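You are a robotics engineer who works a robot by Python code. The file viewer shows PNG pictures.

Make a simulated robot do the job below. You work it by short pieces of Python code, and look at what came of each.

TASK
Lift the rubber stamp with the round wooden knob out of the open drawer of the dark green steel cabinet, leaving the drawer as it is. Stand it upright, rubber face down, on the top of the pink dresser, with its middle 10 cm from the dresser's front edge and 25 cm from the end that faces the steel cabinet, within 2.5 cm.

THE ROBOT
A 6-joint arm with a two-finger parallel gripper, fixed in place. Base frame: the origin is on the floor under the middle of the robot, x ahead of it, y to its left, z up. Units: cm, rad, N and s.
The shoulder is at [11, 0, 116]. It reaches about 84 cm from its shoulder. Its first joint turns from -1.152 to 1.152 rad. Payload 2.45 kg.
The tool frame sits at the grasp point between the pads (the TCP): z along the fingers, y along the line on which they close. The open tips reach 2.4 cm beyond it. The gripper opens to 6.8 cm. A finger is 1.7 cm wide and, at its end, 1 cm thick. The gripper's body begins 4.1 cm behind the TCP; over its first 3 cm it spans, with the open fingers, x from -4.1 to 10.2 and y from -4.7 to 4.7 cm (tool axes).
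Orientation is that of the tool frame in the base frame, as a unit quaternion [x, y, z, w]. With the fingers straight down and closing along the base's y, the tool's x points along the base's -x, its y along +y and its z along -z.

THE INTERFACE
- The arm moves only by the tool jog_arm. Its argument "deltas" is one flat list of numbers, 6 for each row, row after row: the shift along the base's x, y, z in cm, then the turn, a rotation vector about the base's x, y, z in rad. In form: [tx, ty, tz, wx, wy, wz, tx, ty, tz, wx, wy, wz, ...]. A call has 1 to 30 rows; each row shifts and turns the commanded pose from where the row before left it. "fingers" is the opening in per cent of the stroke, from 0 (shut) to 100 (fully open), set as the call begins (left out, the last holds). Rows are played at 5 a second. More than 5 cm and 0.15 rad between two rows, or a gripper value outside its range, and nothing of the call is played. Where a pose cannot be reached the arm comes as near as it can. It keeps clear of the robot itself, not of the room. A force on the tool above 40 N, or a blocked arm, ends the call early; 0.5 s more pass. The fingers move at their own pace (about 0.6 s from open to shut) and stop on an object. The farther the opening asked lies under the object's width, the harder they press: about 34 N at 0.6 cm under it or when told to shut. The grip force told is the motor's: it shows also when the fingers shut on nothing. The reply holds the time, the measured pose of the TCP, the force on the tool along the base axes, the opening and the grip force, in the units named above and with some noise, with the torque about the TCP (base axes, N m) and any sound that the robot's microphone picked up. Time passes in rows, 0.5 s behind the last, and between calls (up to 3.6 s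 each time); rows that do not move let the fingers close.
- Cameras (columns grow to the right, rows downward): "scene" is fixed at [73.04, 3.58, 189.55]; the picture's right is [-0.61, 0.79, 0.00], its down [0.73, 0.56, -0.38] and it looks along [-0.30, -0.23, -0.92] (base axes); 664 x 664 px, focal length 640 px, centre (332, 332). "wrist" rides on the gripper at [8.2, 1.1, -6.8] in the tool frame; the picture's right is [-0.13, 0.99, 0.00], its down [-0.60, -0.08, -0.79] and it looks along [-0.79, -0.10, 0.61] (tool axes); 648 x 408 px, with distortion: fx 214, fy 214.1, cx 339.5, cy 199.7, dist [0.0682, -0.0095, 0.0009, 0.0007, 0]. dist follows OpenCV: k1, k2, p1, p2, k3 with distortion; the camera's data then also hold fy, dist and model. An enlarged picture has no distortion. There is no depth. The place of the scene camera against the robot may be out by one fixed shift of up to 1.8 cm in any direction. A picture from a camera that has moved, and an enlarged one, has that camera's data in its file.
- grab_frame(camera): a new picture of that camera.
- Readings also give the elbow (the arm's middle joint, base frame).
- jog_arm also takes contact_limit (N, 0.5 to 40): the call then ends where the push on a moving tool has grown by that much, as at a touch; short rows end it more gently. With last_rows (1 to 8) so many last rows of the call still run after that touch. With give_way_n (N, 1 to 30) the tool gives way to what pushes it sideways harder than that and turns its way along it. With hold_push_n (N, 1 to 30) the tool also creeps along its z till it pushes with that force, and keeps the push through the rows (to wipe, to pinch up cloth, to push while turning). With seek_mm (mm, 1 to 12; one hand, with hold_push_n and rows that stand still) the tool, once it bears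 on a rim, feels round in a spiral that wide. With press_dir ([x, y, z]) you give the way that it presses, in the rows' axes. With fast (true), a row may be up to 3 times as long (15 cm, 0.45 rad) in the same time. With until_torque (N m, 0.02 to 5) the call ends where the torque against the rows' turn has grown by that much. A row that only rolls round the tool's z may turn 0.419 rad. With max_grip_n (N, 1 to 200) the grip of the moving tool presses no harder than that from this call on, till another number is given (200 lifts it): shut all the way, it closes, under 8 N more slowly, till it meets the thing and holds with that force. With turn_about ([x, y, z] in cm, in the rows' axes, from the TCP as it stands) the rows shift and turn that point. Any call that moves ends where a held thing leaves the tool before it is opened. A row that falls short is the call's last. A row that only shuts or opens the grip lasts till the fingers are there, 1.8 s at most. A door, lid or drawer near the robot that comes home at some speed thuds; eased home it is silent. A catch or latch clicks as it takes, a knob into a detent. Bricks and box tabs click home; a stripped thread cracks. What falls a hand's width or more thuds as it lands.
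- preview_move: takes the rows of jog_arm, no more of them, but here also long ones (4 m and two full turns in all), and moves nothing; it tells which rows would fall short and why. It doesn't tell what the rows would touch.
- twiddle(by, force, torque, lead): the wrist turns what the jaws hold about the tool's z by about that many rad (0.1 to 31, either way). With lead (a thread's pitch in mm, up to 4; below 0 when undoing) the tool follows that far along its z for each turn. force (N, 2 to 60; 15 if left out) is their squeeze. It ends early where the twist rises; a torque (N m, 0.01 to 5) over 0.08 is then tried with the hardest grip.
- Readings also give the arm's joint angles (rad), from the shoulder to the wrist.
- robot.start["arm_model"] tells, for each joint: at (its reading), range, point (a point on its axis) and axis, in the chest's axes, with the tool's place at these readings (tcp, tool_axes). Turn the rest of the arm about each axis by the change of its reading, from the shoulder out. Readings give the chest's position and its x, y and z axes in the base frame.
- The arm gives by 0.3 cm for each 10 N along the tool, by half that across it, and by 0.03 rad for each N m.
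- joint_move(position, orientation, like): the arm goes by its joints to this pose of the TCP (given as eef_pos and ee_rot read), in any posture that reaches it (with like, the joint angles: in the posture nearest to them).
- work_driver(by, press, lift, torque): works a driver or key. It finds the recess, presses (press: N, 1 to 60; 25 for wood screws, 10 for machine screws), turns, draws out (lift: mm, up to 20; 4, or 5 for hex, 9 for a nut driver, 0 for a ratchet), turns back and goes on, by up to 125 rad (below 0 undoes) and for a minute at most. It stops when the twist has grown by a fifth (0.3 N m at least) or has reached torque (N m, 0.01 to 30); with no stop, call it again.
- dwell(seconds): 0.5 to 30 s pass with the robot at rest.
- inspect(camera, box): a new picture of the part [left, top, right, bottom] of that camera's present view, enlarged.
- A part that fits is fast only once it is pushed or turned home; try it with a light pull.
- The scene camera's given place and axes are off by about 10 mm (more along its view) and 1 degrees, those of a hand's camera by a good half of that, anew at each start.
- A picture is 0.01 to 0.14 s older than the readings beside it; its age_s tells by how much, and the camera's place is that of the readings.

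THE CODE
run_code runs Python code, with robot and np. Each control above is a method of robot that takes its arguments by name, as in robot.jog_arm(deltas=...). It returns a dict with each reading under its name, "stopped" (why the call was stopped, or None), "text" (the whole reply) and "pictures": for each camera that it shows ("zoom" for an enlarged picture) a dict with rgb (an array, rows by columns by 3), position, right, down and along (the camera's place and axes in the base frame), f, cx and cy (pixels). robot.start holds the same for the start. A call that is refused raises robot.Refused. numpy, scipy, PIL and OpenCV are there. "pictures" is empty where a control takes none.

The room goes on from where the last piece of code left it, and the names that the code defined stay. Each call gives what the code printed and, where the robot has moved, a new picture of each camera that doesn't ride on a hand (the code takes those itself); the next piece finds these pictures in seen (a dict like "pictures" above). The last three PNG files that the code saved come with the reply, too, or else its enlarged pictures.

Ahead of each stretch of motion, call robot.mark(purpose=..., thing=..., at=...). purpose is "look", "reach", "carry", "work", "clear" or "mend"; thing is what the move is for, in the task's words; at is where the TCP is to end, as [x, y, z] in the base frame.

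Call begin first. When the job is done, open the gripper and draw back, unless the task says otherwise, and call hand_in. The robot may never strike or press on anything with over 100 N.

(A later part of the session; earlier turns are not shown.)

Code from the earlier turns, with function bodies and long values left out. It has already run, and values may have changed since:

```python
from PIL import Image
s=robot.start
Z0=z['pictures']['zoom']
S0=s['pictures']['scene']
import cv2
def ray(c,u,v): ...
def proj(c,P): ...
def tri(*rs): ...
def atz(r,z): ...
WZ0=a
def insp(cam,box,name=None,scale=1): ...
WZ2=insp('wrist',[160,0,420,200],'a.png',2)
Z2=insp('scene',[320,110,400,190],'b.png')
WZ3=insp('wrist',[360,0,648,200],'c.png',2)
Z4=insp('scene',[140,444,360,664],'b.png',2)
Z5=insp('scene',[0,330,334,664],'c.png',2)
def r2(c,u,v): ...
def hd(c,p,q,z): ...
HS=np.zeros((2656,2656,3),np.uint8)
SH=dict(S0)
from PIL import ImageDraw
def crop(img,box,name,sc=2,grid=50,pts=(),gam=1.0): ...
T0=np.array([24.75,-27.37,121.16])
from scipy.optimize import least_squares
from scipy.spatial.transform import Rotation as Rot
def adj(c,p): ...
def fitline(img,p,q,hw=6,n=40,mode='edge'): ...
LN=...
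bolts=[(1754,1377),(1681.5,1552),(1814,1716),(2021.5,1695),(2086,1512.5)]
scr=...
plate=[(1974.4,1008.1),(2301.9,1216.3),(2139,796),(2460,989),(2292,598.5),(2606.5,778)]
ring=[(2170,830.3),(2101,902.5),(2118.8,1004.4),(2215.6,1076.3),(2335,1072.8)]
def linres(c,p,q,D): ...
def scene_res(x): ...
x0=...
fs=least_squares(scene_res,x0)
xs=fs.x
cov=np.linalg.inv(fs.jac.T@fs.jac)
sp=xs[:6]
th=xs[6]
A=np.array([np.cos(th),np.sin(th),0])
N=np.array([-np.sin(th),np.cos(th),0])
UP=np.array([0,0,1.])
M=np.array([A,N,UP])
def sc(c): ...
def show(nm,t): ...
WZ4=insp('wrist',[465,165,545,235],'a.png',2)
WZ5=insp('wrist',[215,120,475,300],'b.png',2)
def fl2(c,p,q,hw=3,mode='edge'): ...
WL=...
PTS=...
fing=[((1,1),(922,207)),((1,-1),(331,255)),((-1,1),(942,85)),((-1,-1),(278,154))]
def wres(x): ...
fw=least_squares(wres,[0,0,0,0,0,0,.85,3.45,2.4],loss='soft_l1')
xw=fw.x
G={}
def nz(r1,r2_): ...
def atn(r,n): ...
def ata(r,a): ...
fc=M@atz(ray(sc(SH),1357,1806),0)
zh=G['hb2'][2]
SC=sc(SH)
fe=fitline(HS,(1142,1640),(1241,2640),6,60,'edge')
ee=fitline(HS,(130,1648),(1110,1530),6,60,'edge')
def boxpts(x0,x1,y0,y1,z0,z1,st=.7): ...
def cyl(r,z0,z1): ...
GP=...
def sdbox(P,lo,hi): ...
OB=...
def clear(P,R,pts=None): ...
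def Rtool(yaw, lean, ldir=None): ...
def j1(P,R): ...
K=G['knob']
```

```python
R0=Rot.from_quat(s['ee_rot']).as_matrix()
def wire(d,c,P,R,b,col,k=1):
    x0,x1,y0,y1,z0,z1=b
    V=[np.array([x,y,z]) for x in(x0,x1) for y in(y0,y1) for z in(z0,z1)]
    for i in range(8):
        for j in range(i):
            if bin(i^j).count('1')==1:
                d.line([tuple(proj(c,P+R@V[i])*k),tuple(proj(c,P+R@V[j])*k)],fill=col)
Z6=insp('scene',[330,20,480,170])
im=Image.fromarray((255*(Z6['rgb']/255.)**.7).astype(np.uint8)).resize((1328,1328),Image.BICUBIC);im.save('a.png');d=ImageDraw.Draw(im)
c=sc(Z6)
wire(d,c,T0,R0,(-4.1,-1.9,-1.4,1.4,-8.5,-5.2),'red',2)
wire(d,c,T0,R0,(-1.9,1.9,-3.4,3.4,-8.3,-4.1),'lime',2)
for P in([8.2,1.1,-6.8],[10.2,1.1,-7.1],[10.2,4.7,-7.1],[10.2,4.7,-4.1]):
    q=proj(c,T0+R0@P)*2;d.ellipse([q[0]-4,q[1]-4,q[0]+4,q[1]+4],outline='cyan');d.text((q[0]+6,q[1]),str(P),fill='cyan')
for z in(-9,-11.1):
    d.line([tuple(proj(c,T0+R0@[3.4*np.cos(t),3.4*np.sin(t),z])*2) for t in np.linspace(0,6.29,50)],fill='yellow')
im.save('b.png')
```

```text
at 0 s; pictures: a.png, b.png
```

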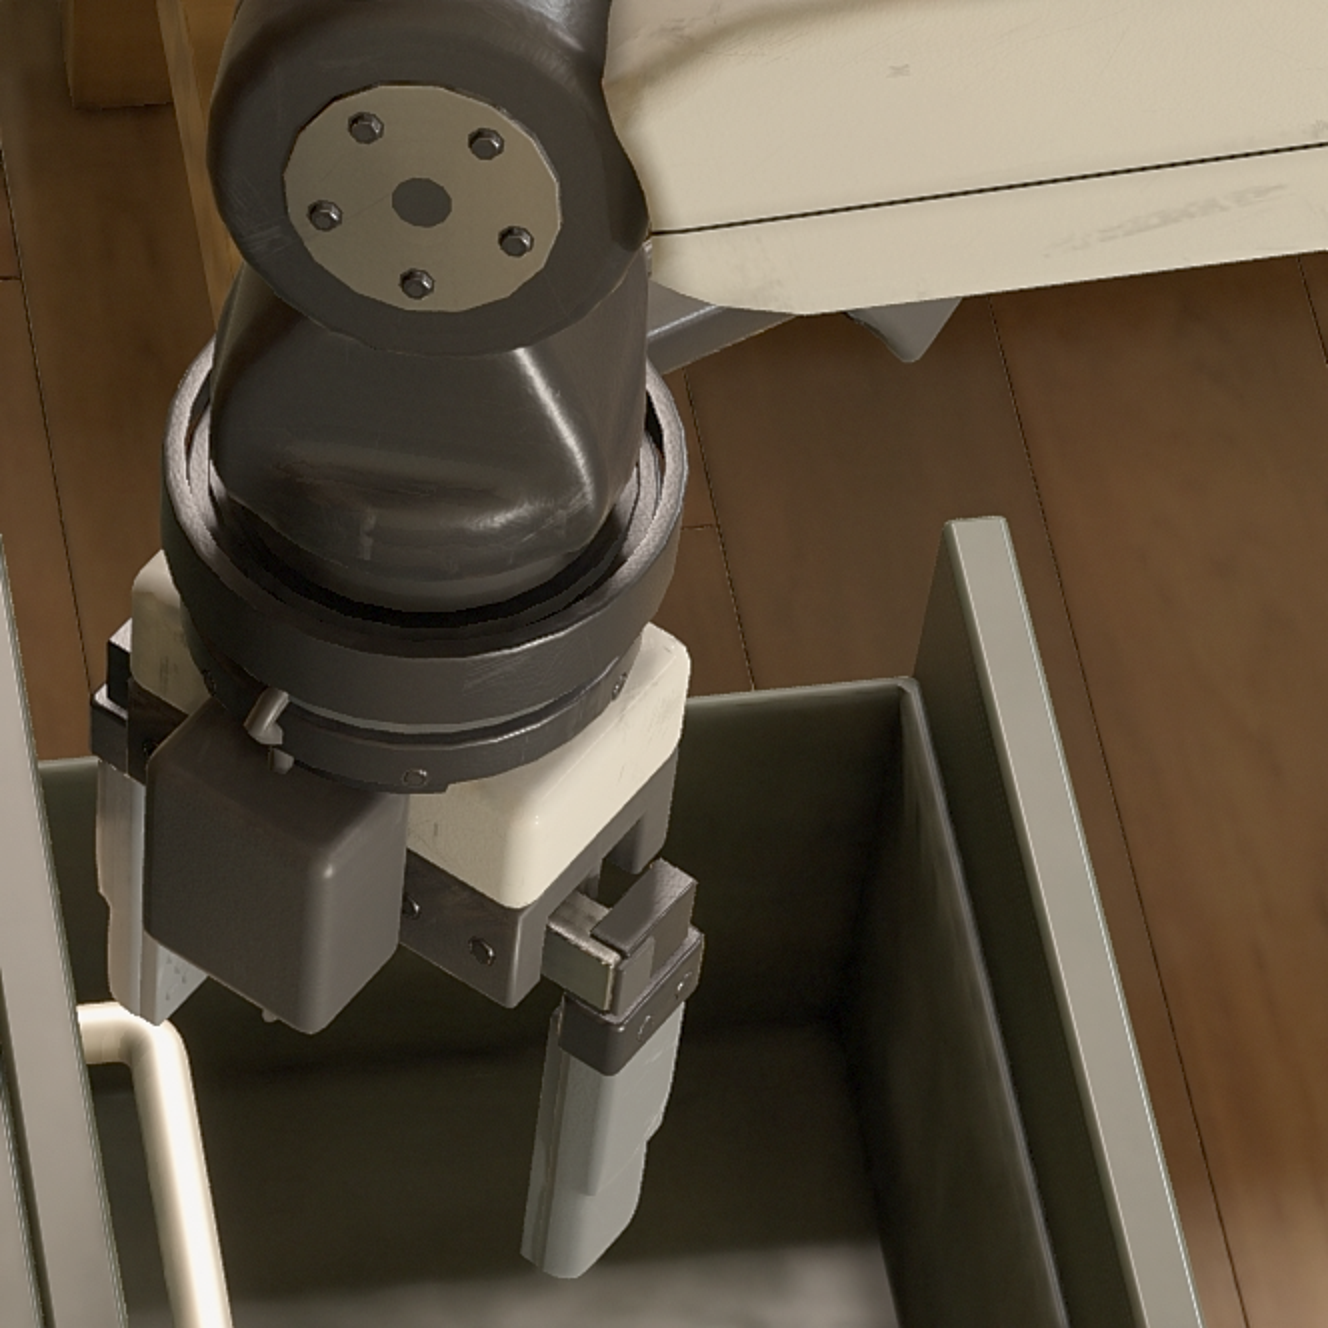

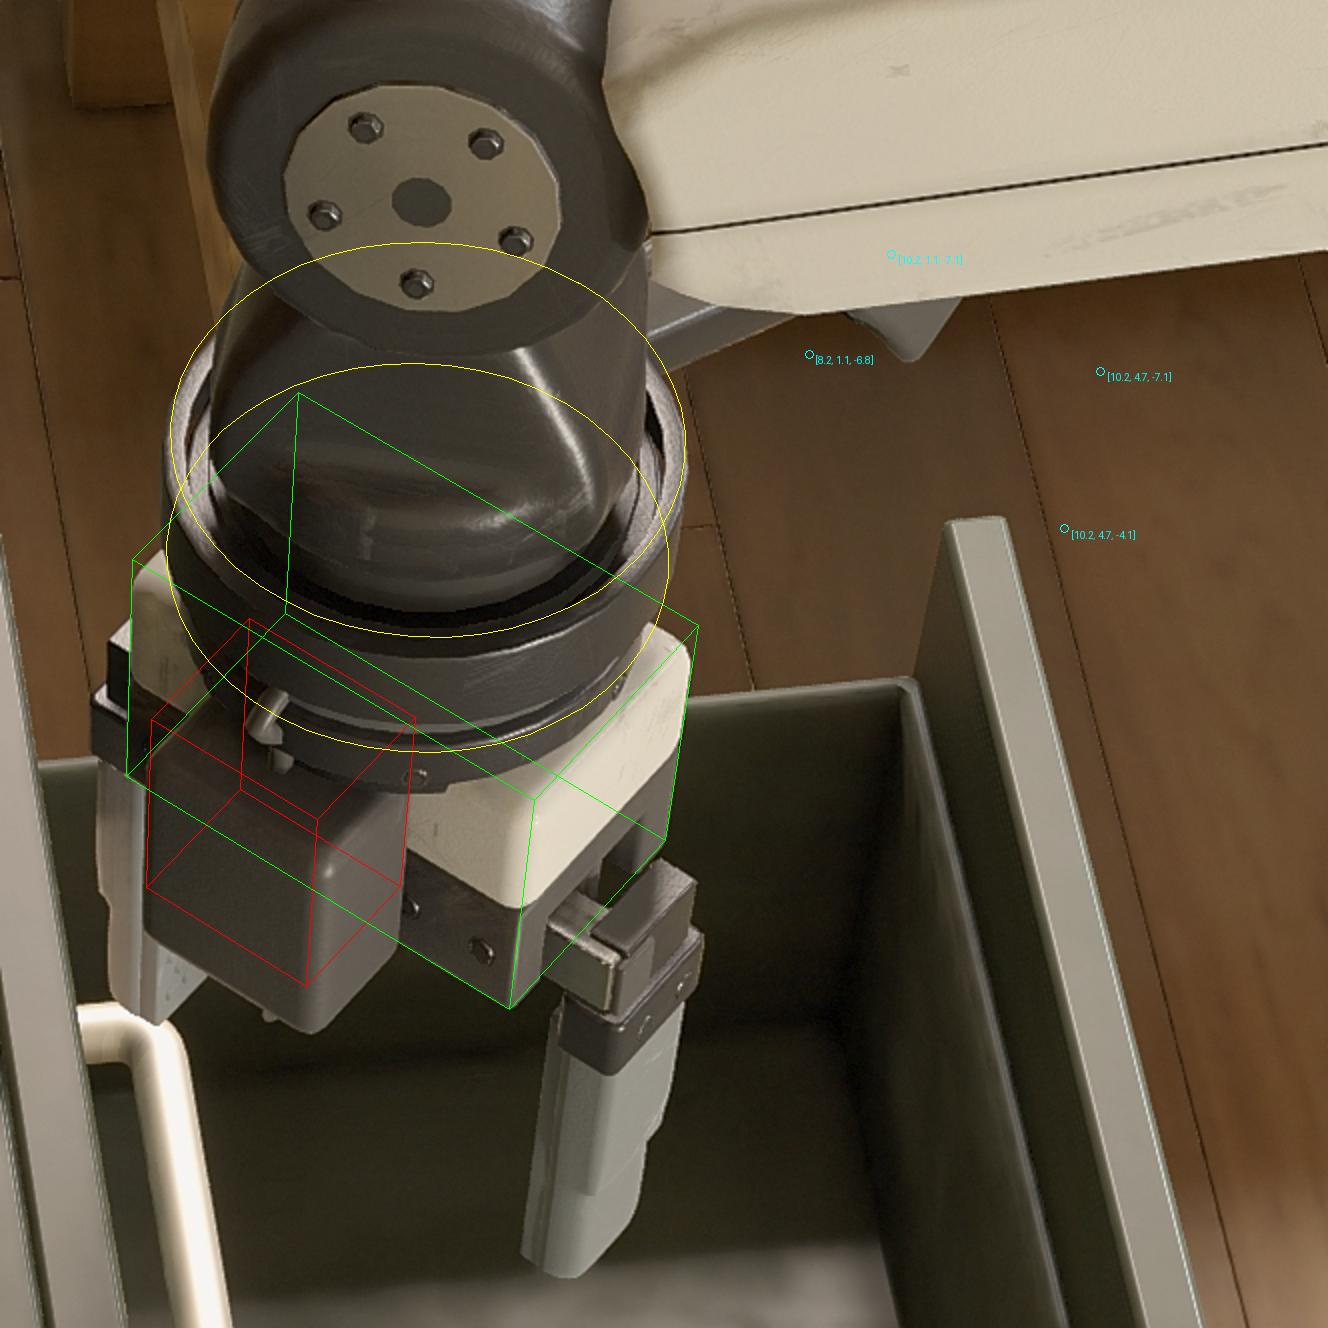

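```python
Rc=np.array([[-0.13,0.99,0],[-0.60,-0.08,-0.79],[-0.79,-0.10,0.61]]).T
CAM=boxpts(-1.4,1.4,-1.4,1.4,-3.4,-.4,.5)@Rc.T+[8.2,1.1,-6.8]
print(CAM.min(0),CAM.max(0),CAM[CAM[:,2]>-7.1].max(0))
def gp(w):
    h=w/2
    return np.vstack([boxpts(-.9,.9,h,h+1.3,-5.5,2.4,.4),boxpts(-.9,.9,-h-1.3,-h,-5.5,2.4,.4),boxpts(-1.9,1.9,-3.4,3.4,-8.3,-4.1,.5),boxpts(-4.1,-1.9,-1.4,1.4,-7.7,-4.1,.4),boxpts(-3.9,-3.2,-.3,.3,-9.8,-7.7,.3),cyl(3.5,-11,-8.3),cyl(3.1,-21,-11),CAM,boxpts(3,10,-.5,2,-10.5,-7.7)])
GP=gp(5.4)
OB.update(latch=([3,-42.1,113.2],[4.8,-41,114.6]),dfloor=([-21,-42,96],[12.5,-23,98.2]))
res=[]
for yaw in range(60,241,10):
  for ld in range(70,131,10):
    for le in(15,20,25,30,35):
        R=Rtool(*np.radians([yaw,le,ld]));P=K-.6*R[:,2]
        if j1(P,R)>1.1:continue
        c=clear(P,R);res.append((min(c.values()),yaw,ld,le,round(j1(P,R),3),round(np.degrees(np.arcsin(R[2,1]))),c))
res.sort(key=lambda r:-r[0])
for r in res[:25]:print(r)
print()
for r in [r for r in res if r[1]==r[2]][:8]:print(r)
```

```text
[ 7.49 -0.36 -9.98] [11.91  2.94 -5.94] [10.72  2.79 -5.94]
(1.4, 180, 70, 35, np.float64(0.733), -33, {'cab': 1.4, 'handle': 1.4, 'latch': 2.5, 'label': 5.6, 'dfront': 1.7, 'dside': 5.1, 'dfloor': 2.3})
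(1.3, 100, 90, 35, np.float64(0.822), -6, {'cab': 1.3, 'handle': 1.4, 'latch': 3.5, 'label': 5.8, 'dfront': 1.8, 'dside': 1.4, 'dfloor': 3.7})
(1.3, 100, 100, 35, np.float64(0.891), 0, {'cab': 1.3, 'handle': 1.5, 'latch': 4.2, 'label': 6.1, 'dfront': 1.3, 'dside': 1.7, 'dfloor': 4.1})
(1.2, 100, 110, 30, np.float64(0.989), 5, {'cab': 1.3, 'handle': 1.3, 'latch': 4.2, 'label': 5.7, 'dfront': 1.2, 'dside': 2.1, 'dfloor': 3.7})
(1.1, 90, 120, 25, np.float64(1.062), 12, {'cab': 1.1, 'handle': 1.2, 'latch': 3.8, 'label': 5.6, 'dfront': 2.3, 'dside': 1.7, 'dfloor': 3.3})
(1.1, 110, 80, 35, np.float64(0.769), -17, {'cab': 1.8, 'handle': 1.3, 'latch': 2.6, 'label': 5.6, 'dfront': 1.1, 'dside': 2.2, 'dfloor': 3.0})
(1.1, 180, 70, 30, np.float64(0.782), -28, {'cab': 1.3, 'handle': 1.1, 'latch': 2.1, 'label': 4.9, 'dfront': 2.1, 'dside': 5.8, 'dfloor': 2.5})
(1.1, 180, 80, 30, np.float64(0.815), -29, {'cab': 1.3, 'handle': 1.3, 'latch': 2.8, 'label': 5.2, 'dfront': 1.1, 'dside': 6.1, 'dfloor': 2.5})
(1.0, 90, 110, 25, np.float64(1.004), 8, {'cab': 1.0, 'handle': 1.0, 'latch': 3.5, 'label': 5.4, 'dfront': 2.6, 'dside': 1.1, 'dfloor': 3.5})
(1.0, 90, 120, 30, np.float64(1.063), 14, {'cab': 1.0, 'handle': 1.7, 'latch': 4.3, 'label': 6.2, 'dfront': 1.9, 'dside': 1.3, 'dfloor': 3.1})
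(1.0, 90, 120, 35, np.float64(1.064), 17, {'cab': 1.0, 'handle': 2.2, 'latch': 4.7, 'label': 6.9, 'dfront': 1.5, 'dside': 1.2, 'dfloor': 3.0})
(1.0, 100, 80, 35, np.float64(0.769), -11, {'cab': 1.3, 'handle': 1.3, 'latch': 2.8, 'label': 5.6, 'dfront': 2.3, 'dside': 1.0, 'dfloor': 3.3})
(1.0, 100, 100, 30, np.float64(0.92), 0, {'cab': 1.3, 'handle': 1.0, 'latch': 3.9, 'label': 5.5, 'dfront': 1.6, 'dside': 1.8, 'dfloor': 4.1})
(1.0, 190, 70, 30, np.float64(0.782), -26, {'cab': 1.0, 'handle': 1.1, 'latch': 2.0, 'label': 4.8, 'dfront': 3.6, 'dside': 5.5, 'dfloor': 2.5})
(1.0, 190, 70, 35, np.float64(0.733), -30, {'cab': 1.0, 'handle': 1.4, 'latch': 2.4, 'label': 5.6, 'dfront': 3.3, 'dside': 4.8, 'dfloor': 2.3})
(1.0, 190, 80, 30, np.float64(0.815), -28, {'cab': 1.0, 'handle': 1.4, 'latch': 2.6, 'label': 5.4, 'dfront': 2.5, 'dside': 5.8, 'dfloor': 2.5})
(1.0, 190, 80, 35, np.float64(0.769), -33, {'cab': 1.0, 'handle': 1.6, 'latch': 3.1, 'label': 6.1, 'dfront': 2.1, 'dside': 5.2, 'dfloor': 2.3})
(1.0, 190, 90, 35, np.float64(0.822), -34, {'cab': 1.0, 'handle': 1.6, 'latch': 3.6, 'label': 6.3, 'dfront': 1.2, 'dside': 5.7, 'dfloor': 2.2})
(1.0, 190, 100, 35, np.float64(0.891), -35, {'cab': 1.0, 'handle': 1.9, 'latch': 4.2, 'label': 6.5, 'dfront': 1.0, 'dside': 6.3, 'dfloor': 2.3})
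(0.9, 90, 110, 30, np.float64(0.989), 10, {'cab': 1.0, 'handle': 1.5, 'latch': 4.0, 'label': 6.0, 'dfront': 2.2, 'dside': 0.9, 'dfloor': 3.4})
(0.9, 100, 90, 30, np.float64(0.862), -5, {'cab': 1.4, 'handle': 0.9, 'latch': 3.2, 'label': 5.2, 'dfront': 2.0, 'dside': 1.5, 'dfloor': 3.7})
(0.9, 100, 110, 35, np.float64(0.974), 6, {'cab': 1.3, 'handle': 1.8, 'latch': 4.7, 'label': 6.4, 'dfront': 0.9, 'dside': 2.1, 'dfloor': 3.7})
(0.9, 100, 120, 25, np.float64(1.062), 8, {'cab': 1.4, 'handle': 0.9, 'latch': 3.9, 'label': 5.3, 'dfront': 1.4, 'dside': 2.7, 'dfloor': 3.5})
(0.9, 100, 120, 30, np.float64(1.063), 10, {'cab': 1.4, 'handle': 1.5, 'latch': 4.4, 'label': 6.0, 'dfront': 0.9, 'dside': 2.6, 'dfloor': 3.4})
(0.9, 110, 90, 30, np.float64(0.862), -10, {'cab': 1.8, 'handle': 1.0, 'latch': 2.8, 'label': 5.4, 'dfront': 0.9, 'dside': 2.9, 'dfloor': 3.4})

(1.3, 100, 100, 35, np.float64(0.891), 0, {'cab': 1.3, 'handle': 1.5, 'latch': 4.2, 'label': 6.1, 'dfront': 1.3, 'dside': 1.7, 'dfloor': 4.1})
(1.0, 100, 100, 30, np.float64(0.92), 0, {'cab': 1.3, 'handle': 1.0, 'latch': 3.9, 'label': 5.5, 'dfront': 1.6, 'dside': 1.8, 'dfloor': 4.1})
(0.6, 110, 110, 25, np.float64(1.004), 0, {'cab': 1.9, 'handle': 0.6, 'latch': 3.7, 'label': 5.1, 'dfront': 0.6, 'dside': 3.7, 'dfloor': 4.0})
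(0.5, 100, 100, 25, np.float64(0.948), 0, {'cab': 1.4, 'handle': 0.5, 'latch': 3.4, 'label': 5.0, 'dfront': 1.9, 'dside': 1.9, 'dfloor': 4.0})
(0.4, 110, 110, 30, np.float64(0.989), 0, {'cab': 1.8, 'handle': 1.2, 'latch': 4.0, 'label': 5.7, 'dfront': 0.4, 'dside': 3.7, 'dfloor': 4.1})
(0.3, 90, 90, 25, np.float64(0.9), 0, {'cab': 1.1, 'handle': 0.4, 'latch': 2.8, 'label': 4.8, 'dfront': 3.4, 'dside': 0.3, 'dfloor': 4.0})
(0.2, 90, 90, 30, np.float64(0.862), 0, {'cab': 1.0, 'handle': 0.8, 'latch': 3.3, 'label': 5.3, 'dfront': 3.1, 'dside': 0.2, 'dfloor': 4.1})
(0.2, 90, 90, 35, np.float64(0.822), 0, {'cab': 0.9, 'handle': 1.3, 'latch': 3.8, 'label': 5.8, 'dfront': 2.8, 'dside': 0.2, 'dfloor': 4.1})
at 0 s; pictures: none, as the robot has not moved
```

```python
OB['cab']=([-23,-100,111.2],[14.8,-42.1,127.7]);OB['cabside']=([12.5,-100,0],[14.8,-42.1,127.7])
GP=gp(5.2)
for yaw,ld,le in((100,100,35),(100,100,30),(98,110,30),(95,110,28),(95,118,26),(100,105,32)):
    R=Rtool(*np.radians([yaw,le,ld]));P=K-.4*R[:,2]
    print(yaw,ld,le,'tilt',np.degrees(np.arcsin(R[2,1])).round(),clear(P,R))
    Lh=np.array([np.cos(np.radians(yaw)),np.sin(np.radians(yaw)),0]);Yh=np.cross(UP,Lh)
    for dz in(1,2,3,4,5,6,8,10,13):
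        best=max(((min(clear(P+dz*UP+u*Lh+v*Yh,R).values())-.02*abs(u)-.02*abs(v),u,v) for u in np.arange(-.5,5.1,.5) for v in np.arange(0,min(3.1,.35*dz+.01),.35)))
        print('  ',dz,np.round(best[1:],2),clear(P+dz*UP+best[1]*Lh+best[2]*Yh,R))
```

```text
100 100 35 tilt 0.0 {'cab': 3.7, 'handle': 1.5, 'latch': 4.2, 'label': 6.1, 'dfront': 1.4, 'dside': 1.8, 'dfloor': 3.9, 'cabside': 9.6}
   1 [0.   0.35] {'cab': 3.8, 'handle': 1.2, 'latch': 4.2, 'label': 5.7, 'dfront': 1.2, 'dside': 2.1, 'dfloor': 4.9, 'cabside': 9.9}
   2 [0.5 0. ] {'cab': 4.0, 'handle': 0.9, 'latch': 3.9, 'label': 5.4, 'dfront': 1.0, 'dside': 1.5, 'dfloor': 5.9, 'cabside': 9.6}
   3 [0.5 0. ] {'cab': 3.9, 'handle': 0.8, 'latch': 3.4, 'label': 4.9, 'dfront': 1.0, 'dside': 1.5, 'dfloor': 6.9, 'cabside': 9.6}
   4 [0.5  0.35] {'cab': 3.6, 'handle': 1.1, 'latch': 3.4, 'label': 4.5, 'dfront': 1.1, 'dside': 2.1, 'dfloor': 7.9, 'cabside': 9.9}
   5 [0.   0.35] {'cab': 2.8, 'handle': 1.6, 'latch': 2.8, 'label': 3.7, 'dfront': 1.5, 'dside': 3.0, 'dfloor': 8.9, 'cabside': 9.9}
   6 [0. 0.] {'cab': 2.1, 'handle': 1.4, 'latch': 2.1, 'label': 3.1, 'dfront': 1.8, 'dside': 3.6, 'dfloor': 9.9, 'cabside': 9.6}
   8 [2. 0.] {'cab': 2.9, 'handle': 1.8, 'latch': 2.6, 'label': 4.7, 'dfront': 1.6, 'dside': 5.2, 'dfloor': 11.9, 'cabside': 9.6}
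   10 [4.5 0. ] {'cab': 4.9, 'handle': 3.5, 'latch': 3.8, 'label': 6.7, 'dfront': 3.5, 'dside': 7.0, 'dfloor': 13.9, 'cabside': 9.6}
   13 [5.   0.35] {'cab': 5.5, 'handle': 4.7, 'latch': 4.7, 'label': 6.1, 'dfront': 6.5, 'dside': 10.0, 'dfloor': 16.9, 'cabside': 9.9}
100 100 30 tilt 0.0 {'cab': 3.3, 'handle': 1.0, 'latch': 3.9, 'label': 5.5, 'dfront': 1.7, 'dside': 1.8, 'dfloor': 3.9, 'cabside': 9.6}
   1 [0.5  0.35] {'cab': 3.7, 'handle': 1.1, 'latch': 4.1, 'label': 5.4, 'dfront': 1.0, 'dside': 1.8, 'dfloor': 4.9, 'cabside': 9.9}
   2 [1. 0.] {'cab': 4.0, 'handle': 0.9, 'latch': 3.8, 'label': 5.2, 'dfront': 0.9, 'dside': 1.3, 'dfloor': 5.9, 'cabside': 9.6}
   3 [1. 0.] {'cab': 4.0, 'handle': 0.8, 'latch': 3.4, 'label': 4.7, 'dfront': 1.0, 'dside': 1.9, 'dfloor': 6.9, 'cabside': 9.6}
   4 [1. 0.] {'cab': 3.7, 'handle': 0.9, 'latch': 3.3, 'label': 4.3, 'dfront': 1.0, 'dside': 2.7, 'dfloor': 7.9, 'cabside': 9.6}
   5 [0.5 0. ] {'cab': 2.9, 'handle': 1.4, 'latch': 2.8, 'label': 3.5, 'dfront': 1.4, 'dside': 3.7, 'dfloor': 8.9, 'cabside': 9.6}
   6 [0.5 0. ] {'cab': 2.5, 'handle': 1.7, 'latch': 2.4, 'label': 3.1, 'dfront': 1.6, 'dside': 4.6, 'dfloor': 9.9, 'cabside': 9.6}
   8 [3. 0.] {'cab': 3.8, 'handle': 2.8, 'latch': 3.4, 'label': 5.1, 'dfront': 2.7, 'dside': 6.3, 'dfloor': 11.9, 'cabside': 9.6}
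   10 [5.  2.8] {'cab': 7.0, 'handle': 4.2, 'latch': 6.0, 'label': 7.8, 'dfront': 4.5, 'dside': 8.5, 'dfloor': 13.9, 'cabside': 12.4}
   13 [5.   0.35] {'cab': 5.6, 'handle': 4.7, 'latch': 4.7, 'label': 6.2, 'dfront': 7.5, 'dside': 10.3, 'dfloor': 16.9, 'cabside': 9.9}
98 110 30 tilt 6.0 {'cab': 3.6, 'handle': 1.3, 'latch': 4.1, 'label': 5.8, 'dfront': 1.5, 'dside': 1.9, 'dfloor': 3.5, 'cabside': 9.8}
   1 [0.   0.35] {'cab': 3.7, 'handle': 1.1, 'latch': 3.9, 'label': 5.4, 'dfront': 1.3, 'dside': 2.2, 'dfloor': 4.5, 'cabside': 10.2}
   2 [0.5  0.35] {'cab': 4.1, 'handle': 0.9, 'latch': 3.8, 'label': 5.3, 'dfront': 0.9, 'dside': 2.0, 'dfloor': 5.5, 'cabside': 10.1}
   3 [1. 0.] {'cab': 4.0, 'handle': 1.0, 'latch': 3.6, 'label': 5.0, 'dfront': 1.0, 'dside': 2.2, 'dfloor': 6.5, 'cabside': 9.6}
   4 [0.   1.05] {'cab': 3.4, 'handle': 1.1, 'latch': 3.5, 'label': 4.4, 'dfront': 1.2, 'dside': 3.9, 'dfloor': 7.5, 'cabside': 10.9}
   5 [0. 0.] {'cab': 2.4, 'handle': 1.4, 'latch': 2.4, 'label': 3.4, 'dfront': 1.8, 'dside': 4.2, 'dfloor': 8.5, 'cabside': 9.8}
   6 [0.5 0. ] {'cab': 2.3, 'handle': 1.4, 'latch': 2.3, 'label': 3.4, 'dfront': 1.7, 'dside': 5.1, 'dfloor': 9.5, 'cabside': 9.7}
   8 [3.5 0. ] {'cab': 4.0, 'handle': 3.1, 'latch': 3.4, 'label': 5.8, 'dfront': 2.8, 'dside': 6.6, 'dfloor': 11.5, 'cabside': 9.2}
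   10 [5.  2.8] {'cab': 6.9, 'handle': 4.2, 'latch': 5.8, 'label': 7.5, 'dfront': 4.6, 'dside': 8.8, 'dfloor': 13.5, 'cabside': 12.1}
   13 [5.  2.8] {'cab': 6.9, 'handle': 5.0, 'latch': 6.1, 'label': 6.6, 'dfront': 7.2, 'dside': 11.7, 'dfloor': 16.5, 'cabside': 12.1}
95 110 28 tilt 7.0 {'cab': 3.5, 'handle': 1.2, 'latch': 3.9, 'label': 5.6, 'dfront': 1.9, 'dside': 1.5, 'dfloor': 3.4, 'cabside': 9.8}
   1 [0.5  0.35] {'cab': 3.9, 'handle': 1.3, 'latch': 4.0, 'label': 5.6, 'dfront': 1.3, 'dside': 1.5, 'dfloor': 4.4, 'cabside': 10.0}
   2 [1.   0.35] {'cab': 4.3, 'handle': 1.2, 'latch': 3.9, 'label': 5.5, 'dfront': 1.2, 'dside': 1.8, 'dfloor': 5.4, 'cabside': 9.9}
   3 [0.5  1.05] {'cab': 4.1, 'handle': 1.2, 'latch': 3.9, 'label': 5.1, 'dfront': 1.2, 'dside': 3.1, 'dfloor': 6.4, 'cabside': 10.7}
   4 [1.   0.35] {'cab': 3.6, 'handle': 1.3, 'latch': 3.5, 'label': 4.6, 'dfront': 1.2, 'dside': 3.6, 'dfloor': 7.4, 'cabside': 9.9}
   5 [0.5  0.35] {'cab': 2.8, 'handle': 1.7, 'latch': 2.7, 'label': 3.9, 'dfront': 1.7, 'dside': 4.6, 'dfloor': 8.4, 'cabside': 10.0}
   6 [1.5 0. ] {'cab': 2.9, 'handle': 2.1, 'latch': 2.7, 'label': 4.0, 'dfront': 1.9, 'dside': 5.3, 'dfloor': 9.4, 'cabside': 9.4}
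   8 [4. 0.] {'cab': 4.2, 'handle': 3.5, 'latch': 3.6, 'label': 5.9, 'dfront': 3.3, 'dside': 6.8, 'dfloor': 11.4, 'cabside': 9.0}
   10 [5.  2.8] {'cab': 6.8, 'handle': 4.2, 'latch': 5.7, 'label': 7.5, 'dfront': 5.0, 'dside': 9.2, 'dfloor': 13.4, 'cabside': 11.8}
   13 [5.  2.1] {'cab': 6.3, 'handle': 4.9, 'latch': 5.5, 'label': 6.3, 'dfront': 7.4, 'dside': 11.3, 'dfloor': 16.4, 'cabside': 11.1}
95 118 26 tilt 10.0 {'cab': 3.4, 'handle': 1.1, 'latch': 3.9, 'label': 5.6, 'dfront': 1.9, 'dside': 1.9, 'dfloor': 3.2, 'cabside': 9.9}
   1 [0.5  0.35] {'cab': 3.9, 'handle': 1.2, 'latch': 4.0, 'label': 5.5, 'dfront': 1.3, 'dside': 2.2, 'dfloor': 4.2, 'cabside': 10.0}
   2 [1.   0.35] {'cab': 4.3, 'handle': 1.2, 'latch': 3.9, 'label': 5.4, 'dfront': 1.1, 'dside': 2.7, 'dfloor': 5.2, 'cabside': 9.8}
   3 [1.   0.35] {'cab': 4.0, 'handle': 1.1, 'latch': 3.6, 'label': 5.0, 'dfront': 1.1, 'dside': 3.6, 'dfloor': 6.2, 'cabside': 9.8}
   4 [1.   0.35] {'cab': 3.5, 'handle': 1.2, 'latch': 3.4, 'label': 4.6, 'dfront': 1.2, 'dside': 4.5, 'dfloor': 7.2, 'cabside': 9.8}
   5 [1. 0.] {'cab': 2.9, 'handle': 1.7, 'latch': 2.8, 'label': 4.0, 'dfront': 1.9, 'dside': 5.3, 'dfloor': 8.2, 'cabside': 9.5}
   6 [2. 0.] {'cab': 3.2, 'handle': 2.5, 'latch': 3.0, 'label': 4.4, 'dfront': 2.4, 'dside': 6.0, 'dfloor': 9.2, 'cabside': 9.2}
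   8 [4.5 0. ] {'cab': 4.6, 'handle': 4.0, 'latch': 3.9, 'label': 6.2, 'dfront': 3.7, 'dside': 7.1, 'dfloor': 11.2, 'cabside': 8.9}
   10 [5.  0.7] {'cab': 5.5, 'handle': 4.2, 'latch': 4.4, 'label': 7.0, 'dfront': 5.6, 'dside': 8.4, 'dfloor': 13.2, 'cabside': 9.6}
   13 [5.  2.8] {'cab': 6.8, 'handle': 5.1, 'latch': 6.0, 'label': 6.6, 'dfront': 7.0, 'dside': 11.7, 'dfloor': 16.2, 'cabside': 11.7}
100 105 32 tilt 3.0 {'cab': 3.6, 'handle': 1.4, 'latch': 4.3, 'label': 5.9, 'dfront': 1.3, 'dside': 2.0, 'dfloor': 3.7, 'cabside': 9.7}
   1 [0.   0.35] {'cab': 3.7, 'handle': 1.1, 'latch': 4.0, 'label': 5.5, 'dfront': 1.1, 'dside': 2.3, 'dfloor': 4.7, 'cabside': 10.1}
   2 [0.5 0. ] {'cab': 3.9, 'handle': 0.8, 'latch': 3.7, 'label': 5.2, 'dfront': 0.9, 'dside': 1.7, 'dfloor': 5.7, 'cabside': 9.7}
   3 [0.5  0.35] {'cab': 4.0, 'handle': 0.9, 'latch': 3.5, 'label': 4.9, 'dfront': 1.0, 'dside': 2.2, 'dfloor': 6.7, 'cabside': 10.0}
   4 [0.5  0.35] {'cab': 3.6, 'handle': 1.1, 'latch': 3.4, 'label': 4.4, 'dfront': 1.0, 'dside': 2.8, 'dfloor': 7.7, 'cabside': 10.0}
   5 [0. 0.] {'cab': 2.5, 'handle': 1.4, 'latch': 2.5, 'label': 3.4, 'dfront': 1.6, 'dside': 3.6, 'dfloor': 8.7, 'cabside': 9.7}
   6 [0. 0.] {'cab': 2.1, 'handle': 1.3, 'latch': 2.1, 'label': 3.0, 'dfront': 1.7, 'dside': 4.5, 'dfloor': 9.7, 'cabside': 9.7}
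   8 [2.5 0. ] {'cab': 3.3, 'handle': 2.3, 'latch': 2.9, 'label': 5.0, 'dfront': 2.3, 'dside': 6.0, 'dfloor': 11.7, 'cabside': 9.5}
   10 [5. 0.] {'cab': 5.4, 'handle': 4.1, 'latch': 4.3, 'label': 7.2, 'dfront': 4.1, 'dside': 7.8, 'dfloor': 13.7, 'cabside': 9.5}
   13 [5.  2.8] {'cab': 7.0, 'handle': 4.9, 'latch': 6.1, 'label': 6.7, 'dfront': 7.1, 'dside': 11.1, 'dfloor': 16.7, 'cabside': 12.3}
at 0 s; pictures: none, as the robot has not moved
```

```python
from scipy.interpolate import PchipInterpolator
from scipy.spatial.transform import Slerp
def mkpath(ts,Ps,Ra,Rb,n,rs=None,ease=True):
    t=np.linspace(0,1,n+1)
    u=(0.35*t+0.65*(t*t*(3-2*t))) if ease else t
    P=PchipInterpolator(ts,np.array(Ps))(u)
    f=u if rs is None else np.clip(PchipInterpolator(ts,rs)(u),0,1)
    R=Slerp([0,1],Rot.from_matrix([Ra,Rb]))(np.clip(f,0,1)).as_matrix()
    return P,R
def rows(P,R):
    o=[]
    for i in range(1,len(P)): o+=list(P[i]-P[i-1])+list(Rot.from_matrix(R[i]@R[i-1].T).as_rotvec())
    return [float(v) for v in o]
yaw=np.radians(94);RG=Rtool(yaw,np.radians(28),np.radians(110))
Lh=np.array([np.cos(yaw),np.sin(yaw),0]);Yh=np.cross(UP,Lh)
PG=K-.4*RG[:,2];PRE=PG+7.5*UP+3*Lh+.3*Yh
print(PG,PRE,clear(PG,RG))
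P1,R1=mkpath([0,.5,1],[T0,[24.9,-23.7,118.2],PRE],R0,RG,15)
g68=gp(6.8)
for p,r in zip(P1,R1):print(p,round(j1(p,r),3),clear(p,r,g68))
d1=rows(P1,R1);print(np.linalg.norm(np.reshape(d1,(-1,6))[:,3:],axis=1))
print(robot.preview_move(deltas=d1)['text'])
```

```text
[ 25.86 -26.37 104.61] [ 25.35 -23.39 112.11] {'cab': 3.5, 'handle': 1.2, 'latch': 3.8, 'label': 5.7, 'dfront': 2.0, 'dside': 1.4, 'dfloor': 3.4, 'cabside': 9.8}
[ 24.75 -27.37 121.16] 1.106 {'cab': 1.3, 'handle': 5.1, 'latch': 7.5, 'label': 0.8, 'dfront': 12.4, 'dside': 15.1, 'dfloor': 20.6, 'cabside': 11.0}
[ 24.75 -27.03 121.06] 1.106 {'cab': 1.6, 'handle': 5.0, 'latch': 7.4, 'label': 1.1, 'dfront': 12.3, 'dside': 14.8, 'dfloor': 20.4, 'cabside': 10.9}
[ 24.76 -26.54 120.89] 1.107 {'cab': 1.9, 'handle': 4.8, 'latch': 7.2, 'label': 1.6, 'dfront': 12.1, 'dside': 14.3, 'dfloor': 20.2, 'cabside': 10.8}
[ 24.77 -25.95 120.63] 1.106 {'cab': 2.3, 'handle': 4.7, 'latch': 7.1, 'label': 2.1, 'dfront': 11.8, 'dside': 13.7, 'dfloor': 19.9, 'cabside': 10.7}
[ 24.78 -25.3  120.26] 1.104 {'cab': 2.9, 'handle': 4.4, 'latch': 6.9, 'label': 2.5, 'dfront': 11.6, 'dside': 13.1, 'dfloor': 19.4, 'cabside': 10.6}
[ 24.81 -24.67 119.78] 1.1 {'cab': 3.4, 'handle': 4.2, 'latch': 6.7, 'label': 3.0, 'dfront': 11.4, 'dside': 12.4, 'dfloor': 18.9, 'cabside': 10.7}
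[ 24.84 -24.13 119.2 ] 1.093 {'cab': 4.0, 'handle': 3.9, 'latch': 6.3, 'label': 3.5, 'dfront': 11.3, 'dside': 11.7, 'dfloor': 18.3, 'cabside': 10.2}
[ 24.88 -23.78 118.55] 1.085 {'cab': 4.6, 'handle': 3.8, 'latch': 5.8, 'label': 4.1, 'dfront': 11.3, 'dside': 10.9, 'dfloor': 17.7, 'cabside': 9.7}
[ 24.92 -23.65 117.83] 1.076 {'cab': 4.9, 'handle': 3.8, 'latch': 5.2, 'label': 4.5, 'dfront': 10.4, 'dside': 10.2, 'dfloor': 17.0, 'cabside': 9.3}
[ 24.98 -23.57 116.98] 1.061 {'cab': 5.0, 'handle': 3.7, 'latch': 4.4, 'label': 4.6, 'dfront': 9.0, 'dside': 9.5, 'dfloor': 16.2, 'cabside': 9.0}
[ 25.05 -23.5  116.04] 1.041 {'cab': 4.9, 'handle': 3.9, 'latch': 3.8, 'label': 4.7, 'dfront': 7.7, 'dside': 8.9, 'dfloor': 15.2, 'cabside': 8.8}
[ 25.12 -23.45 115.07] 1.018 {'cab': 4.3, 'handle': 3.5, 'latch': 3.2, 'label': 4.8, 'dfront': 6.3, 'dside': 8.4, 'dfloor': 14.1, 'cabside': 8.7}
[ 25.19 -23.42 114.13] 0.993 {'cab': 3.9, 'handle': 3.2, 'latch': 2.8, 'label': 5.0, 'dfront': 5.1, 'dside': 8.0, 'dfloor': 13.0, 'cabside': 8.7}
[ 25.26 -23.4  113.28] 0.969 {'cab': 3.5, 'handle': 3.0, 'latch': 2.7, 'label': 5.1, 'dfront': 4.2, 'dside': 7.7, 'dfloor': 12.1, 'cabside': 8.6}
[ 25.32 -23.39 112.59] 0.949 {'cab': 3.2, 'handle': 2.9, 'latch': 2.7, 'label': 5.2, 'dfront': 3.5, 'dside': 7.2, 'dfloor': 11.3, 'cabside': 8.6}
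[ 25.35 -23.39 112.11] 0.935 {'cab': 3.1, 'handle': 2.9, 'latch': 2.7, 'label': 5.3, 'dfront': 3.0, 'dside': 6.6, 'dfloor': 10.8, 'cabside': 8.6}
[0.05 0.07 0.09 0.11 0.12 0.13 0.14 0.14 0.14 0.13 0.12 0.11 0.09 0.07
 0.05]
would fall short: row 6, 7, 8, 9, 10, 12 (row 6: joint 1, 2 at its end (1 is at the shoulder); short by 0.9 cm and 0.14 rad; no clear posture reaches the last pose from here; it does with the tool turned by [0.0, 0.227, -0.122] rad about the base axes)
at 0 s; pictures: scene
```

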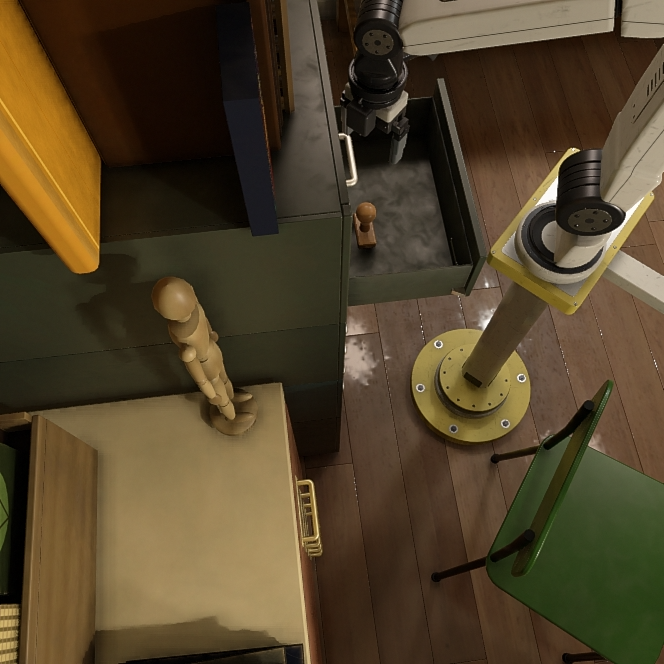

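```python
am=s['arm_model'];CH=np.array([11.02,.05,116.07])
q0=np.array(am['at']);RNG=np.array(am['range']);AX=np.array(am['axis']);PT=np.array(am['point']);IDX=[0,1,3,4,5,6]
def fk(q,links=False):
    R=np.eye(3);t=np.zeros(3);L=[];AXS=[]
    for i in range(7):
        L.append(R@PT[i]+t+CH);AXS.append(R@AX[i])
        if i==2:continue
        Ri=cv2.Rodrigues(AX[i]*(q[i]-q0[i]))[0];t=t+R@(PT[i]-Ri@PT[i]);R=R@Ri
    P=R@np.array(am['tcp'])+t+CH;Rt=R@np.array(am['tool_axes']).T
    return (P,Rt,np.array(L),np.array(AXS)) if links else (P,Rt)
def ik(P,R,q=None):
    q=(q0 if q is None else q).copy()
    for it in range(60):
        p,r,L,X=fk(q,True);e=np.r_[(P-p)/30,cv2.Rodrigues(R@r.T)[0].ravel()]
        if np.linalg.norm(e)<1e-4:break
        J=np.array([np.r_[np.cross(X[i],p-L[i])/30,X[i]] for i in IDX]).T
        dq=np.linalg.solve(J.T@J+1e-4*np.eye(6),J.T@e);q[IDX]+=dq*min(1,.5/np.abs(dq).max())
    return q
def marg(q):return float(np.minimum(q-RNG[:,0],RNG[:,1]-q)[IDX].min())
print(ik(PG,RG),ik(PRE,RG))
res=[]
for ld in range(30,131,10):
  for le in(15,18,21,24,27,30,35,40):
    for yw in list(range(60,241,10)):
        R=Rtool(*np.radians([yw,le,ld]));P=K-.7*R[:,2]
        if yw==60:
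            q=ik(P,R)
            if marg(q)<0: break
        c=clear(P,R);res.append((min(c.values()),yw,ld,le,round(marg(q),3),round(np.degrees(np.arcsin(R[2,1]))),c))
res.sort(key=lambda r:-r[0])
for r in res[:30]:print(r)
```

```text
[ 1.   -0.04  0.    2.63 -0.92  0.13  1.39] [ 0.94 -0.39  0.    2.62 -0.3   0.46  0.8 ]
(2.6, 240, 70, 40, 0.006, -6, {'cab': 3.1, 'handle': 2.6, 'latch': 2.8, 'label': 4.7, 'dfront': 7.2, 'dside': 4.1, 'dfloor': 3.8, 'cabside': 6.7})
(2.4, 230, 70, 40, 0.006, -13, {'cab': 3.0, 'handle': 2.4, 'latch': 3.0, 'label': 6.1, 'dfront': 7.2, 'dside': 4.1, 'dfloor': 3.4, 'cabside': 6.8})
(2.1, 220, 60, 40, 0.072, -13, {'cab': 2.5, 'handle': 2.1, 'latch': 2.3, 'label': 5.6, 'dfront': 8.4, 'dside': 3.8, 'dfloor': 3.4, 'cabside': 5.1})
(2.1, 240, 70, 35, 0.025, -6, {'cab': 2.8, 'handle': 2.1, 'latch': 2.4, 'label': 4.2, 'dfront': 7.7, 'dside': 4.6, 'dfloor': 3.8, 'cabside': 6.9})
(2.0, 230, 60, 40, 0.072, -6, {'cab': 2.5, 'handle': 2.6, 'latch': 2.0, 'label': 5.1, 'dfront': 8.4, 'dside': 3.8, 'dfloor': 3.8, 'cabside': 5.1})
(1.9, 220, 70, 40, 0.006, -19, {'cab': 3.1, 'handle': 1.9, 'latch': 3.2, 'label': 6.0, 'dfront': 7.2, 'dside': 4.1, 'dfloor': 3.0, 'cabside': 6.8})
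(1.8, 230, 60, 35, 0.082, -6, {'cab': 2.2, 'handle': 2.1, 'latch': 1.8, 'label': 4.8, 'dfront': 8.7, 'dside': 4.5, 'dfloor': 3.8, 'cabside': 5.1})
(1.8, 230, 70, 35, 0.025, -11, {'cab': 2.8, 'handle': 1.8, 'latch': 2.6, 'label': 5.4, 'dfront': 7.7, 'dside': 4.7, 'dfloor': 3.4, 'cabside': 6.9})
(1.8, 200, 70, 40, 0.006, -29, {'cab': 3.1, 'handle': 1.8, 'latch': 2.9, 'label': 6.3, 'dfront': 4.7, 'dside': 4.1, 'dfloor': 2.5, 'cabside': 6.7})
(1.8, 210, 70, 40, 0.006, -24, {'cab': 3.0, 'handle': 1.8, 'latch': 3.2, 'label': 6.0, 'dfront': 6.5, 'dside': 4.1, 'dfloor': 2.7, 'cabside': 6.7})
(1.7, 240, 60, 40, 0.072, 0, {'cab': 2.5, 'handle': 1.7, 'latch': 1.9, 'label': 3.4, 'dfront': 8.3, 'dside': 3.8, 'dfloor': 4.2, 'cabside': 5.1})
(1.7, 190, 70, 40, 0.006, -34, {'cab': 3.1, 'handle': 1.7, 'latch': 2.8, 'label': 6.4, 'dfront': 3.0, 'dside': 4.2, 'dfloor': 2.3, 'cabside': 6.7})
(1.6, 180, 60, 40, 0.072, -34, {'cab': 2.5, 'handle': 1.6, 'latch': 1.9, 'label': 5.8, 'dfront': 2.8, 'dside': 4.1, 'dfloor': 2.3, 'cabside': 5.1})
(1.6, 190, 60, 40, 0.072, -29, {'cab': 2.5, 'handle': 1.6, 'latch': 2.0, 'label': 5.8, 'dfront': 4.4, 'dside': 3.9, 'dfloor': 2.5, 'cabside': 5.1})
(1.6, 210, 60, 40, 0.072, -19, {'cab': 2.5, 'handle': 1.6, 'latch': 2.3, 'label': 5.5, 'dfront': 7.7, 'dside': 3.8, 'dfloor': 3.0, 'cabside': 5.1})
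(1.5, 220, 60, 35, 0.082, -11, {'cab': 2.3, 'handle': 1.5, 'latch': 2.0, 'label': 5.0, 'dfront': 8.6, 'dside': 4.5, 'dfloor': 3.4, 'cabside': 5.1})
(1.5, 240, 60, 35, 0.082, 0, {'cab': 2.3, 'handle': 1.5, 'latch': 1.6, 'label': 3.1, 'dfront': 8.5, 'dside': 4.4, 'dfloor': 4.2, 'cabside': 5.1})
(1.5, 200, 60, 40, 0.072, -24, {'cab': 2.5, 'handle': 1.5, 'latch': 2.3, 'label': 5.6, 'dfront': 6.1, 'dside': 3.8, 'dfloor': 2.7, 'cabside': 5.1})
(1.5, 240, 70, 30, 0.046, -5, {'cab': 2.5, 'handle': 1.5, 'latch': 2.1, 'label': 3.8, 'dfront': 8.0, 'dside': 5.3, 'dfloor': 3.8, 'cabside': 6.9})
(1.5, 180, 70, 35, 0.025, -33, {'cab': 2.9, 'handle': 1.5, 'latch': 2.5, 'label': 5.6, 'dfront': 1.8, 'dside': 5.0, 'dfloor': 2.4, 'cabside': 6.8})
(1.5, 190, 70, 35, 0.025, -30, {'cab': 2.9, 'handle': 1.5, 'latch': 2.4, 'label': 5.6, 'dfront': 3.3, 'dside': 4.8, 'dfloor': 2.5, 'cabside': 6.8})
(1.5, 240, 80, 30, 0.002, -10, {'cab': 2.9, 'handle': 1.5, 'latch': 2.8, 'label': 4.6, 'dfront': 7.4, 'dside': 5.6, 'dfloor': 3.5, 'cabside': 8.1})
(1.4, 210, 50, 40, 0.14, -13, {'cab': 1.8, 'handle': 1.8, 'latch': 1.4, 'label': 5.1, 'dfront': 8.9, 'dside': 3.7, 'dfloor': 3.4, 'cabside': 3.0})
(1.4, 230, 60, 30, 0.096, -5, {'cab': 2.1, 'handle': 1.4, 'latch': 1.6, 'label': 4.3, 'dfront': 8.8, 'dside': 5.2, 'dfloor': 3.8, 'cabside': 5.1})
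(1.4, 170, 60, 35, 0.082, -33, {'cab': 2.1, 'handle': 1.4, 'latch': 1.9, 'label': 5.1, 'dfront': 1.7, 'dside': 4.7, 'dfloor': 2.4, 'cabside': 5.1})
(1.4, 180, 60, 35, 0.082, -30, {'cab': 2.4, 'handle': 1.4, 'latch': 1.6, 'label': 5.1, 'dfront': 3.1, 'dside': 4.8, 'dfloor': 2.5, 'cabside': 5.1})
(1.4, 200, 70, 35, 0.025, -26, {'cab': 2.8, 'handle': 1.4, 'latch': 2.4, 'label': 5.6, 'dfront': 5.0, 'dside': 4.6, 'dfloor': 2.6, 'cabside': 6.9})
(1.4, 190, 80, 30, 0.002, -28, {'cab': 3.0, 'handle': 1.4, 'latch': 2.6, 'label': 5.4, 'dfront': 2.6, 'dside': 5.8, 'dfloor': 2.6, 'cabside': 7.9})
(1.4, 200, 80, 30, 0.002, -26, {'cab': 3.0, 'handle': 1.4, 'latch': 2.7, 'label': 5.3, 'dfront': 4.3, 'dside': 5.6, 'dfloor': 2.7, 'cabside': 7.8})
(1.3, 160, 50, 40, 0.14, -37, {'cab': 1.3, 'handle': 1.5, 'latch': 1.4, 'label': 5.3, 'dfront': 1.6, 'dside': 3.9, 'dfloor': 2.2, 'cabside': 3.0})
at 0 s; pictures: none, as the robot has not moved
```

```python
def chk(P,R,pts=None,q=None):
    for p,r in zip(P,R):
        q=ik(p,r,q);c=clear(p,r,pts);k=sorted(c,key=c.get)[:3]
        print(M@p,'q',q[IDX],'m%.2f'%marg(q),{i:c[i] for i in k})
    return q
for yw,ld,le in((230,65,38),(232,63,38),(228,62,38),(235,65,38),(235,65,42),(230,60,42)):
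    R=Rtool(*np.radians([yw,le,ld]));P=K-.4*R[:,2]
    print(yw,ld,le,np.degrees(np.arcsin(R[2,1])).round())
    chk([P-t*R[:,2] for t in(0,2,4,7,10,14)],[R]*6)
```

```text
230 65 38 -9.0
[ -0.19 -37.02 104.58] q [ 0.7   0.12  2.52 -1.19  0.7  -0.55] m0.04 {'handle': 2.3, 'latch': 2.4, 'cab': 2.7}
[  0.97 -36.59 106.15] q [ 0.65  0.05  2.52 -1.09  0.74 -0.62] m0.04 {'handle': 2.3, 'latch': 2.3, 'cab': 2.6}
[  2.12 -36.17 107.73] q [ 0.6  -0.01  2.52 -1.01  0.8  -0.68] m0.04 {'latch': 2.1, 'cab': 2.6, 'handle': 2.8}
[  3.86 -35.54 110.09] q [ 0.53 -0.09  2.51 -0.91  0.89 -0.75] m0.06 {'latch': 2.1, 'cab': 2.6, 'handle': 3.3}
[  5.59 -34.91 112.46] q [ 0.46 -0.16  2.49 -0.83  0.99 -0.8 ] m0.08 {'latch': 2.1, 'cab': 2.9, 'handle': 3.5}
[  7.91 -34.07 115.61] q [ 0.36 -0.23  2.44 -0.75  1.13 -0.83] m0.08 {'latch': 3.0, 'cab': 3.7, 'cabside': 5.1}
232 63 38 -7.0
[ -0.19 -37.02 104.58] q [ 0.7   0.13  2.51 -1.16  0.71 -0.62] m0.06 {'latch': 2.2, 'handle': 2.5, 'cab': 2.6}
[  0.98 -36.64 106.15] q [ 0.65  0.06  2.51 -1.07  0.76 -0.68] m0.06 {'latch': 2.2, 'cab': 2.5, 'handle': 2.5}
[  2.15 -36.26 107.73] q [ 0.6   0.01  2.51 -0.99  0.82 -0.74] m0.06 {'latch': 1.9, 'cab': 2.5, 'handle': 2.9}
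[  3.91 -35.69 110.09] q [ 0.53 -0.07  2.49 -0.89  0.91 -0.8 ] m0.07 {'latch': 1.9, 'cab': 2.5, 'handle': 3.5}
[  5.67 -35.12 112.46] q [ 0.46 -0.14  2.47 -0.82  1.01 -0.84] m0.10 {'latch': 1.9, 'cab': 2.6, 'handle': 3.6}
[  8.01 -34.36 115.61] q [ 0.36 -0.21  2.42 -0.74  1.14 -0.88] m0.10 {'latch': 2.9, 'cab': 3.4, 'cabside': 4.8}
228 62 38 -9.0
[ -0.19 -37.03 104.58] q [ 0.69  0.13  2.5  -1.14  0.72 -0.56] m0.06 {'latch': 2.2, 'handle': 2.3, 'cab': 2.5}
[  0.99 -36.67 106.15] q [ 0.65  0.07  2.5  -1.06  0.77 -0.62] m0.06 {'latch': 2.2, 'handle': 2.3, 'cab': 2.4}
[  2.17 -36.31 107.73] q [ 0.6   0.01  2.5  -0.98  0.83 -0.68] m0.07 {'latch': 1.8, 'cab': 2.4, 'handle': 2.8}
[  3.93 -35.77 110.09] q [ 0.53 -0.06  2.48 -0.89  0.92 -0.74] m0.08 {'latch': 1.8, 'cab': 2.4, 'handle': 3.3}
[  5.7  -35.23 112.46] q [ 0.46 -0.13  2.46 -0.81  1.02 -0.78] m0.11 {'latch': 1.8, 'cab': 2.6, 'handle': 3.4}
[  8.05 -34.51 115.61] q [ 0.36 -0.2   2.41 -0.73  1.15 -0.82] m0.12 {'latch': 2.7, 'cab': 3.3, 'cabside': 4.6}
235 65 38 -6.0
[ -0.19 -37.02 104.58] q [ 0.7   0.12  2.52 -1.19  0.7  -0.64] m0.04 {'latch': 2.3, 'handle': 2.4, 'cab': 2.7}
[  0.97 -36.59 106.15] q [ 0.65  0.05  2.52 -1.09  0.74 -0.71] m0.04 {'latch': 2.3, 'cab': 2.6, 'handle': 2.6}
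[  2.12 -36.17 107.73] q [ 0.6  -0.01  2.52 -1.01  0.8  -0.77] m0.04 {'latch': 2.1, 'cab': 2.6, 'handle': 3.0}
[  3.86 -35.54 110.09] q [ 0.53 -0.09  2.51 -0.91  0.89 -0.84] m0.06 {'latch': 2.1, 'cab': 2.6, 'handle': 3.6}
[  5.59 -34.91 112.46] q [ 0.46 -0.16  2.49 -0.83  0.99 -0.88] m0.08 {'latch': 2.1, 'cab': 2.8, 'handle': 3.7}
[  7.91 -34.07 115.61] q [ 0.36 -0.23  2.44 -0.75  1.13 -0.92] m0.08 {'latch': 3.1, 'cab': 3.6, 'cabside': 5.1}
235 65 42 -7.0
[ -0.17 -37.01 104.56] q [ 0.66  0.14  2.53 -1.27  0.75 -0.53] m0.03 {'latch': 2.6, 'handle': 2.7, 'cab': 2.9}
[  1.09 -36.55 106.04] q [ 0.61  0.08  2.53 -1.18  0.79 -0.59] m0.03 {'latch': 2.6, 'cab': 2.8, 'handle': 3.0}
[  2.34 -36.09 107.53] q [ 0.56  0.02  2.53 -1.09  0.84 -0.65] m0.03 {'latch': 2.5, 'cab': 2.8, 'dside': 3.3}
[  4.23 -35.41 109.76] q [ 0.48 -0.06  2.52 -0.98  0.93 -0.72] m0.04 {'latch': 2.5, 'cab': 2.8, 'dside': 3.5}
[  6.12 -34.72 111.99] q [ 0.4  -0.13  2.5  -0.9   1.03 -0.77] m0.07 {'latch': 2.5, 'cab': 3.0, 'handle': 4.3}
[  8.63 -33.8  114.96] q [ 0.29 -0.19  2.45 -0.81  1.16 -0.81] m0.11 {'latch': 3.7, 'cab': 3.9, 'cabside': 5.1}
230 60 42 -7.0
[ -0.16 -37.03 104.56] q [ 0.66  0.17  2.5  -1.19  0.8  -0.52] m0.07 {'latch': 2.2, 'cab': 2.6, 'handle': 2.6}
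[  1.13 -36.68 106.04] q [ 0.6   0.11  2.5  -1.11  0.84 -0.58] m0.07 {'latch': 2.2, 'cab': 2.5, 'handle': 2.9}
[  2.42 -36.34 107.53] q [ 0.55  0.06  2.49 -1.03  0.89 -0.63] m0.07 {'latch': 2.0, 'cab': 2.5, 'dside': 3.2}
[  4.36 -35.82 109.76] q [ 0.48 -0.01  2.48 -0.94  0.98 -0.68] m0.09 {'latch': 2.0, 'cab': 2.5, 'dside': 3.4}
[  6.3  -35.3  111.99] q [ 0.4  -0.07  2.45 -0.86  1.07 -0.73] m0.12 {'latch': 2.0, 'cab': 2.5, 'handle': 4.1}
[  8.88 -34.6  114.96] q [ 0.3  -0.13  2.4  -0.78  1.2  -0.76] m0.17 {'cab': 3.2, 'latch': 3.2, 'cabside': 4.2}
at 0 s; pictures: none, as the robot has not moved
```

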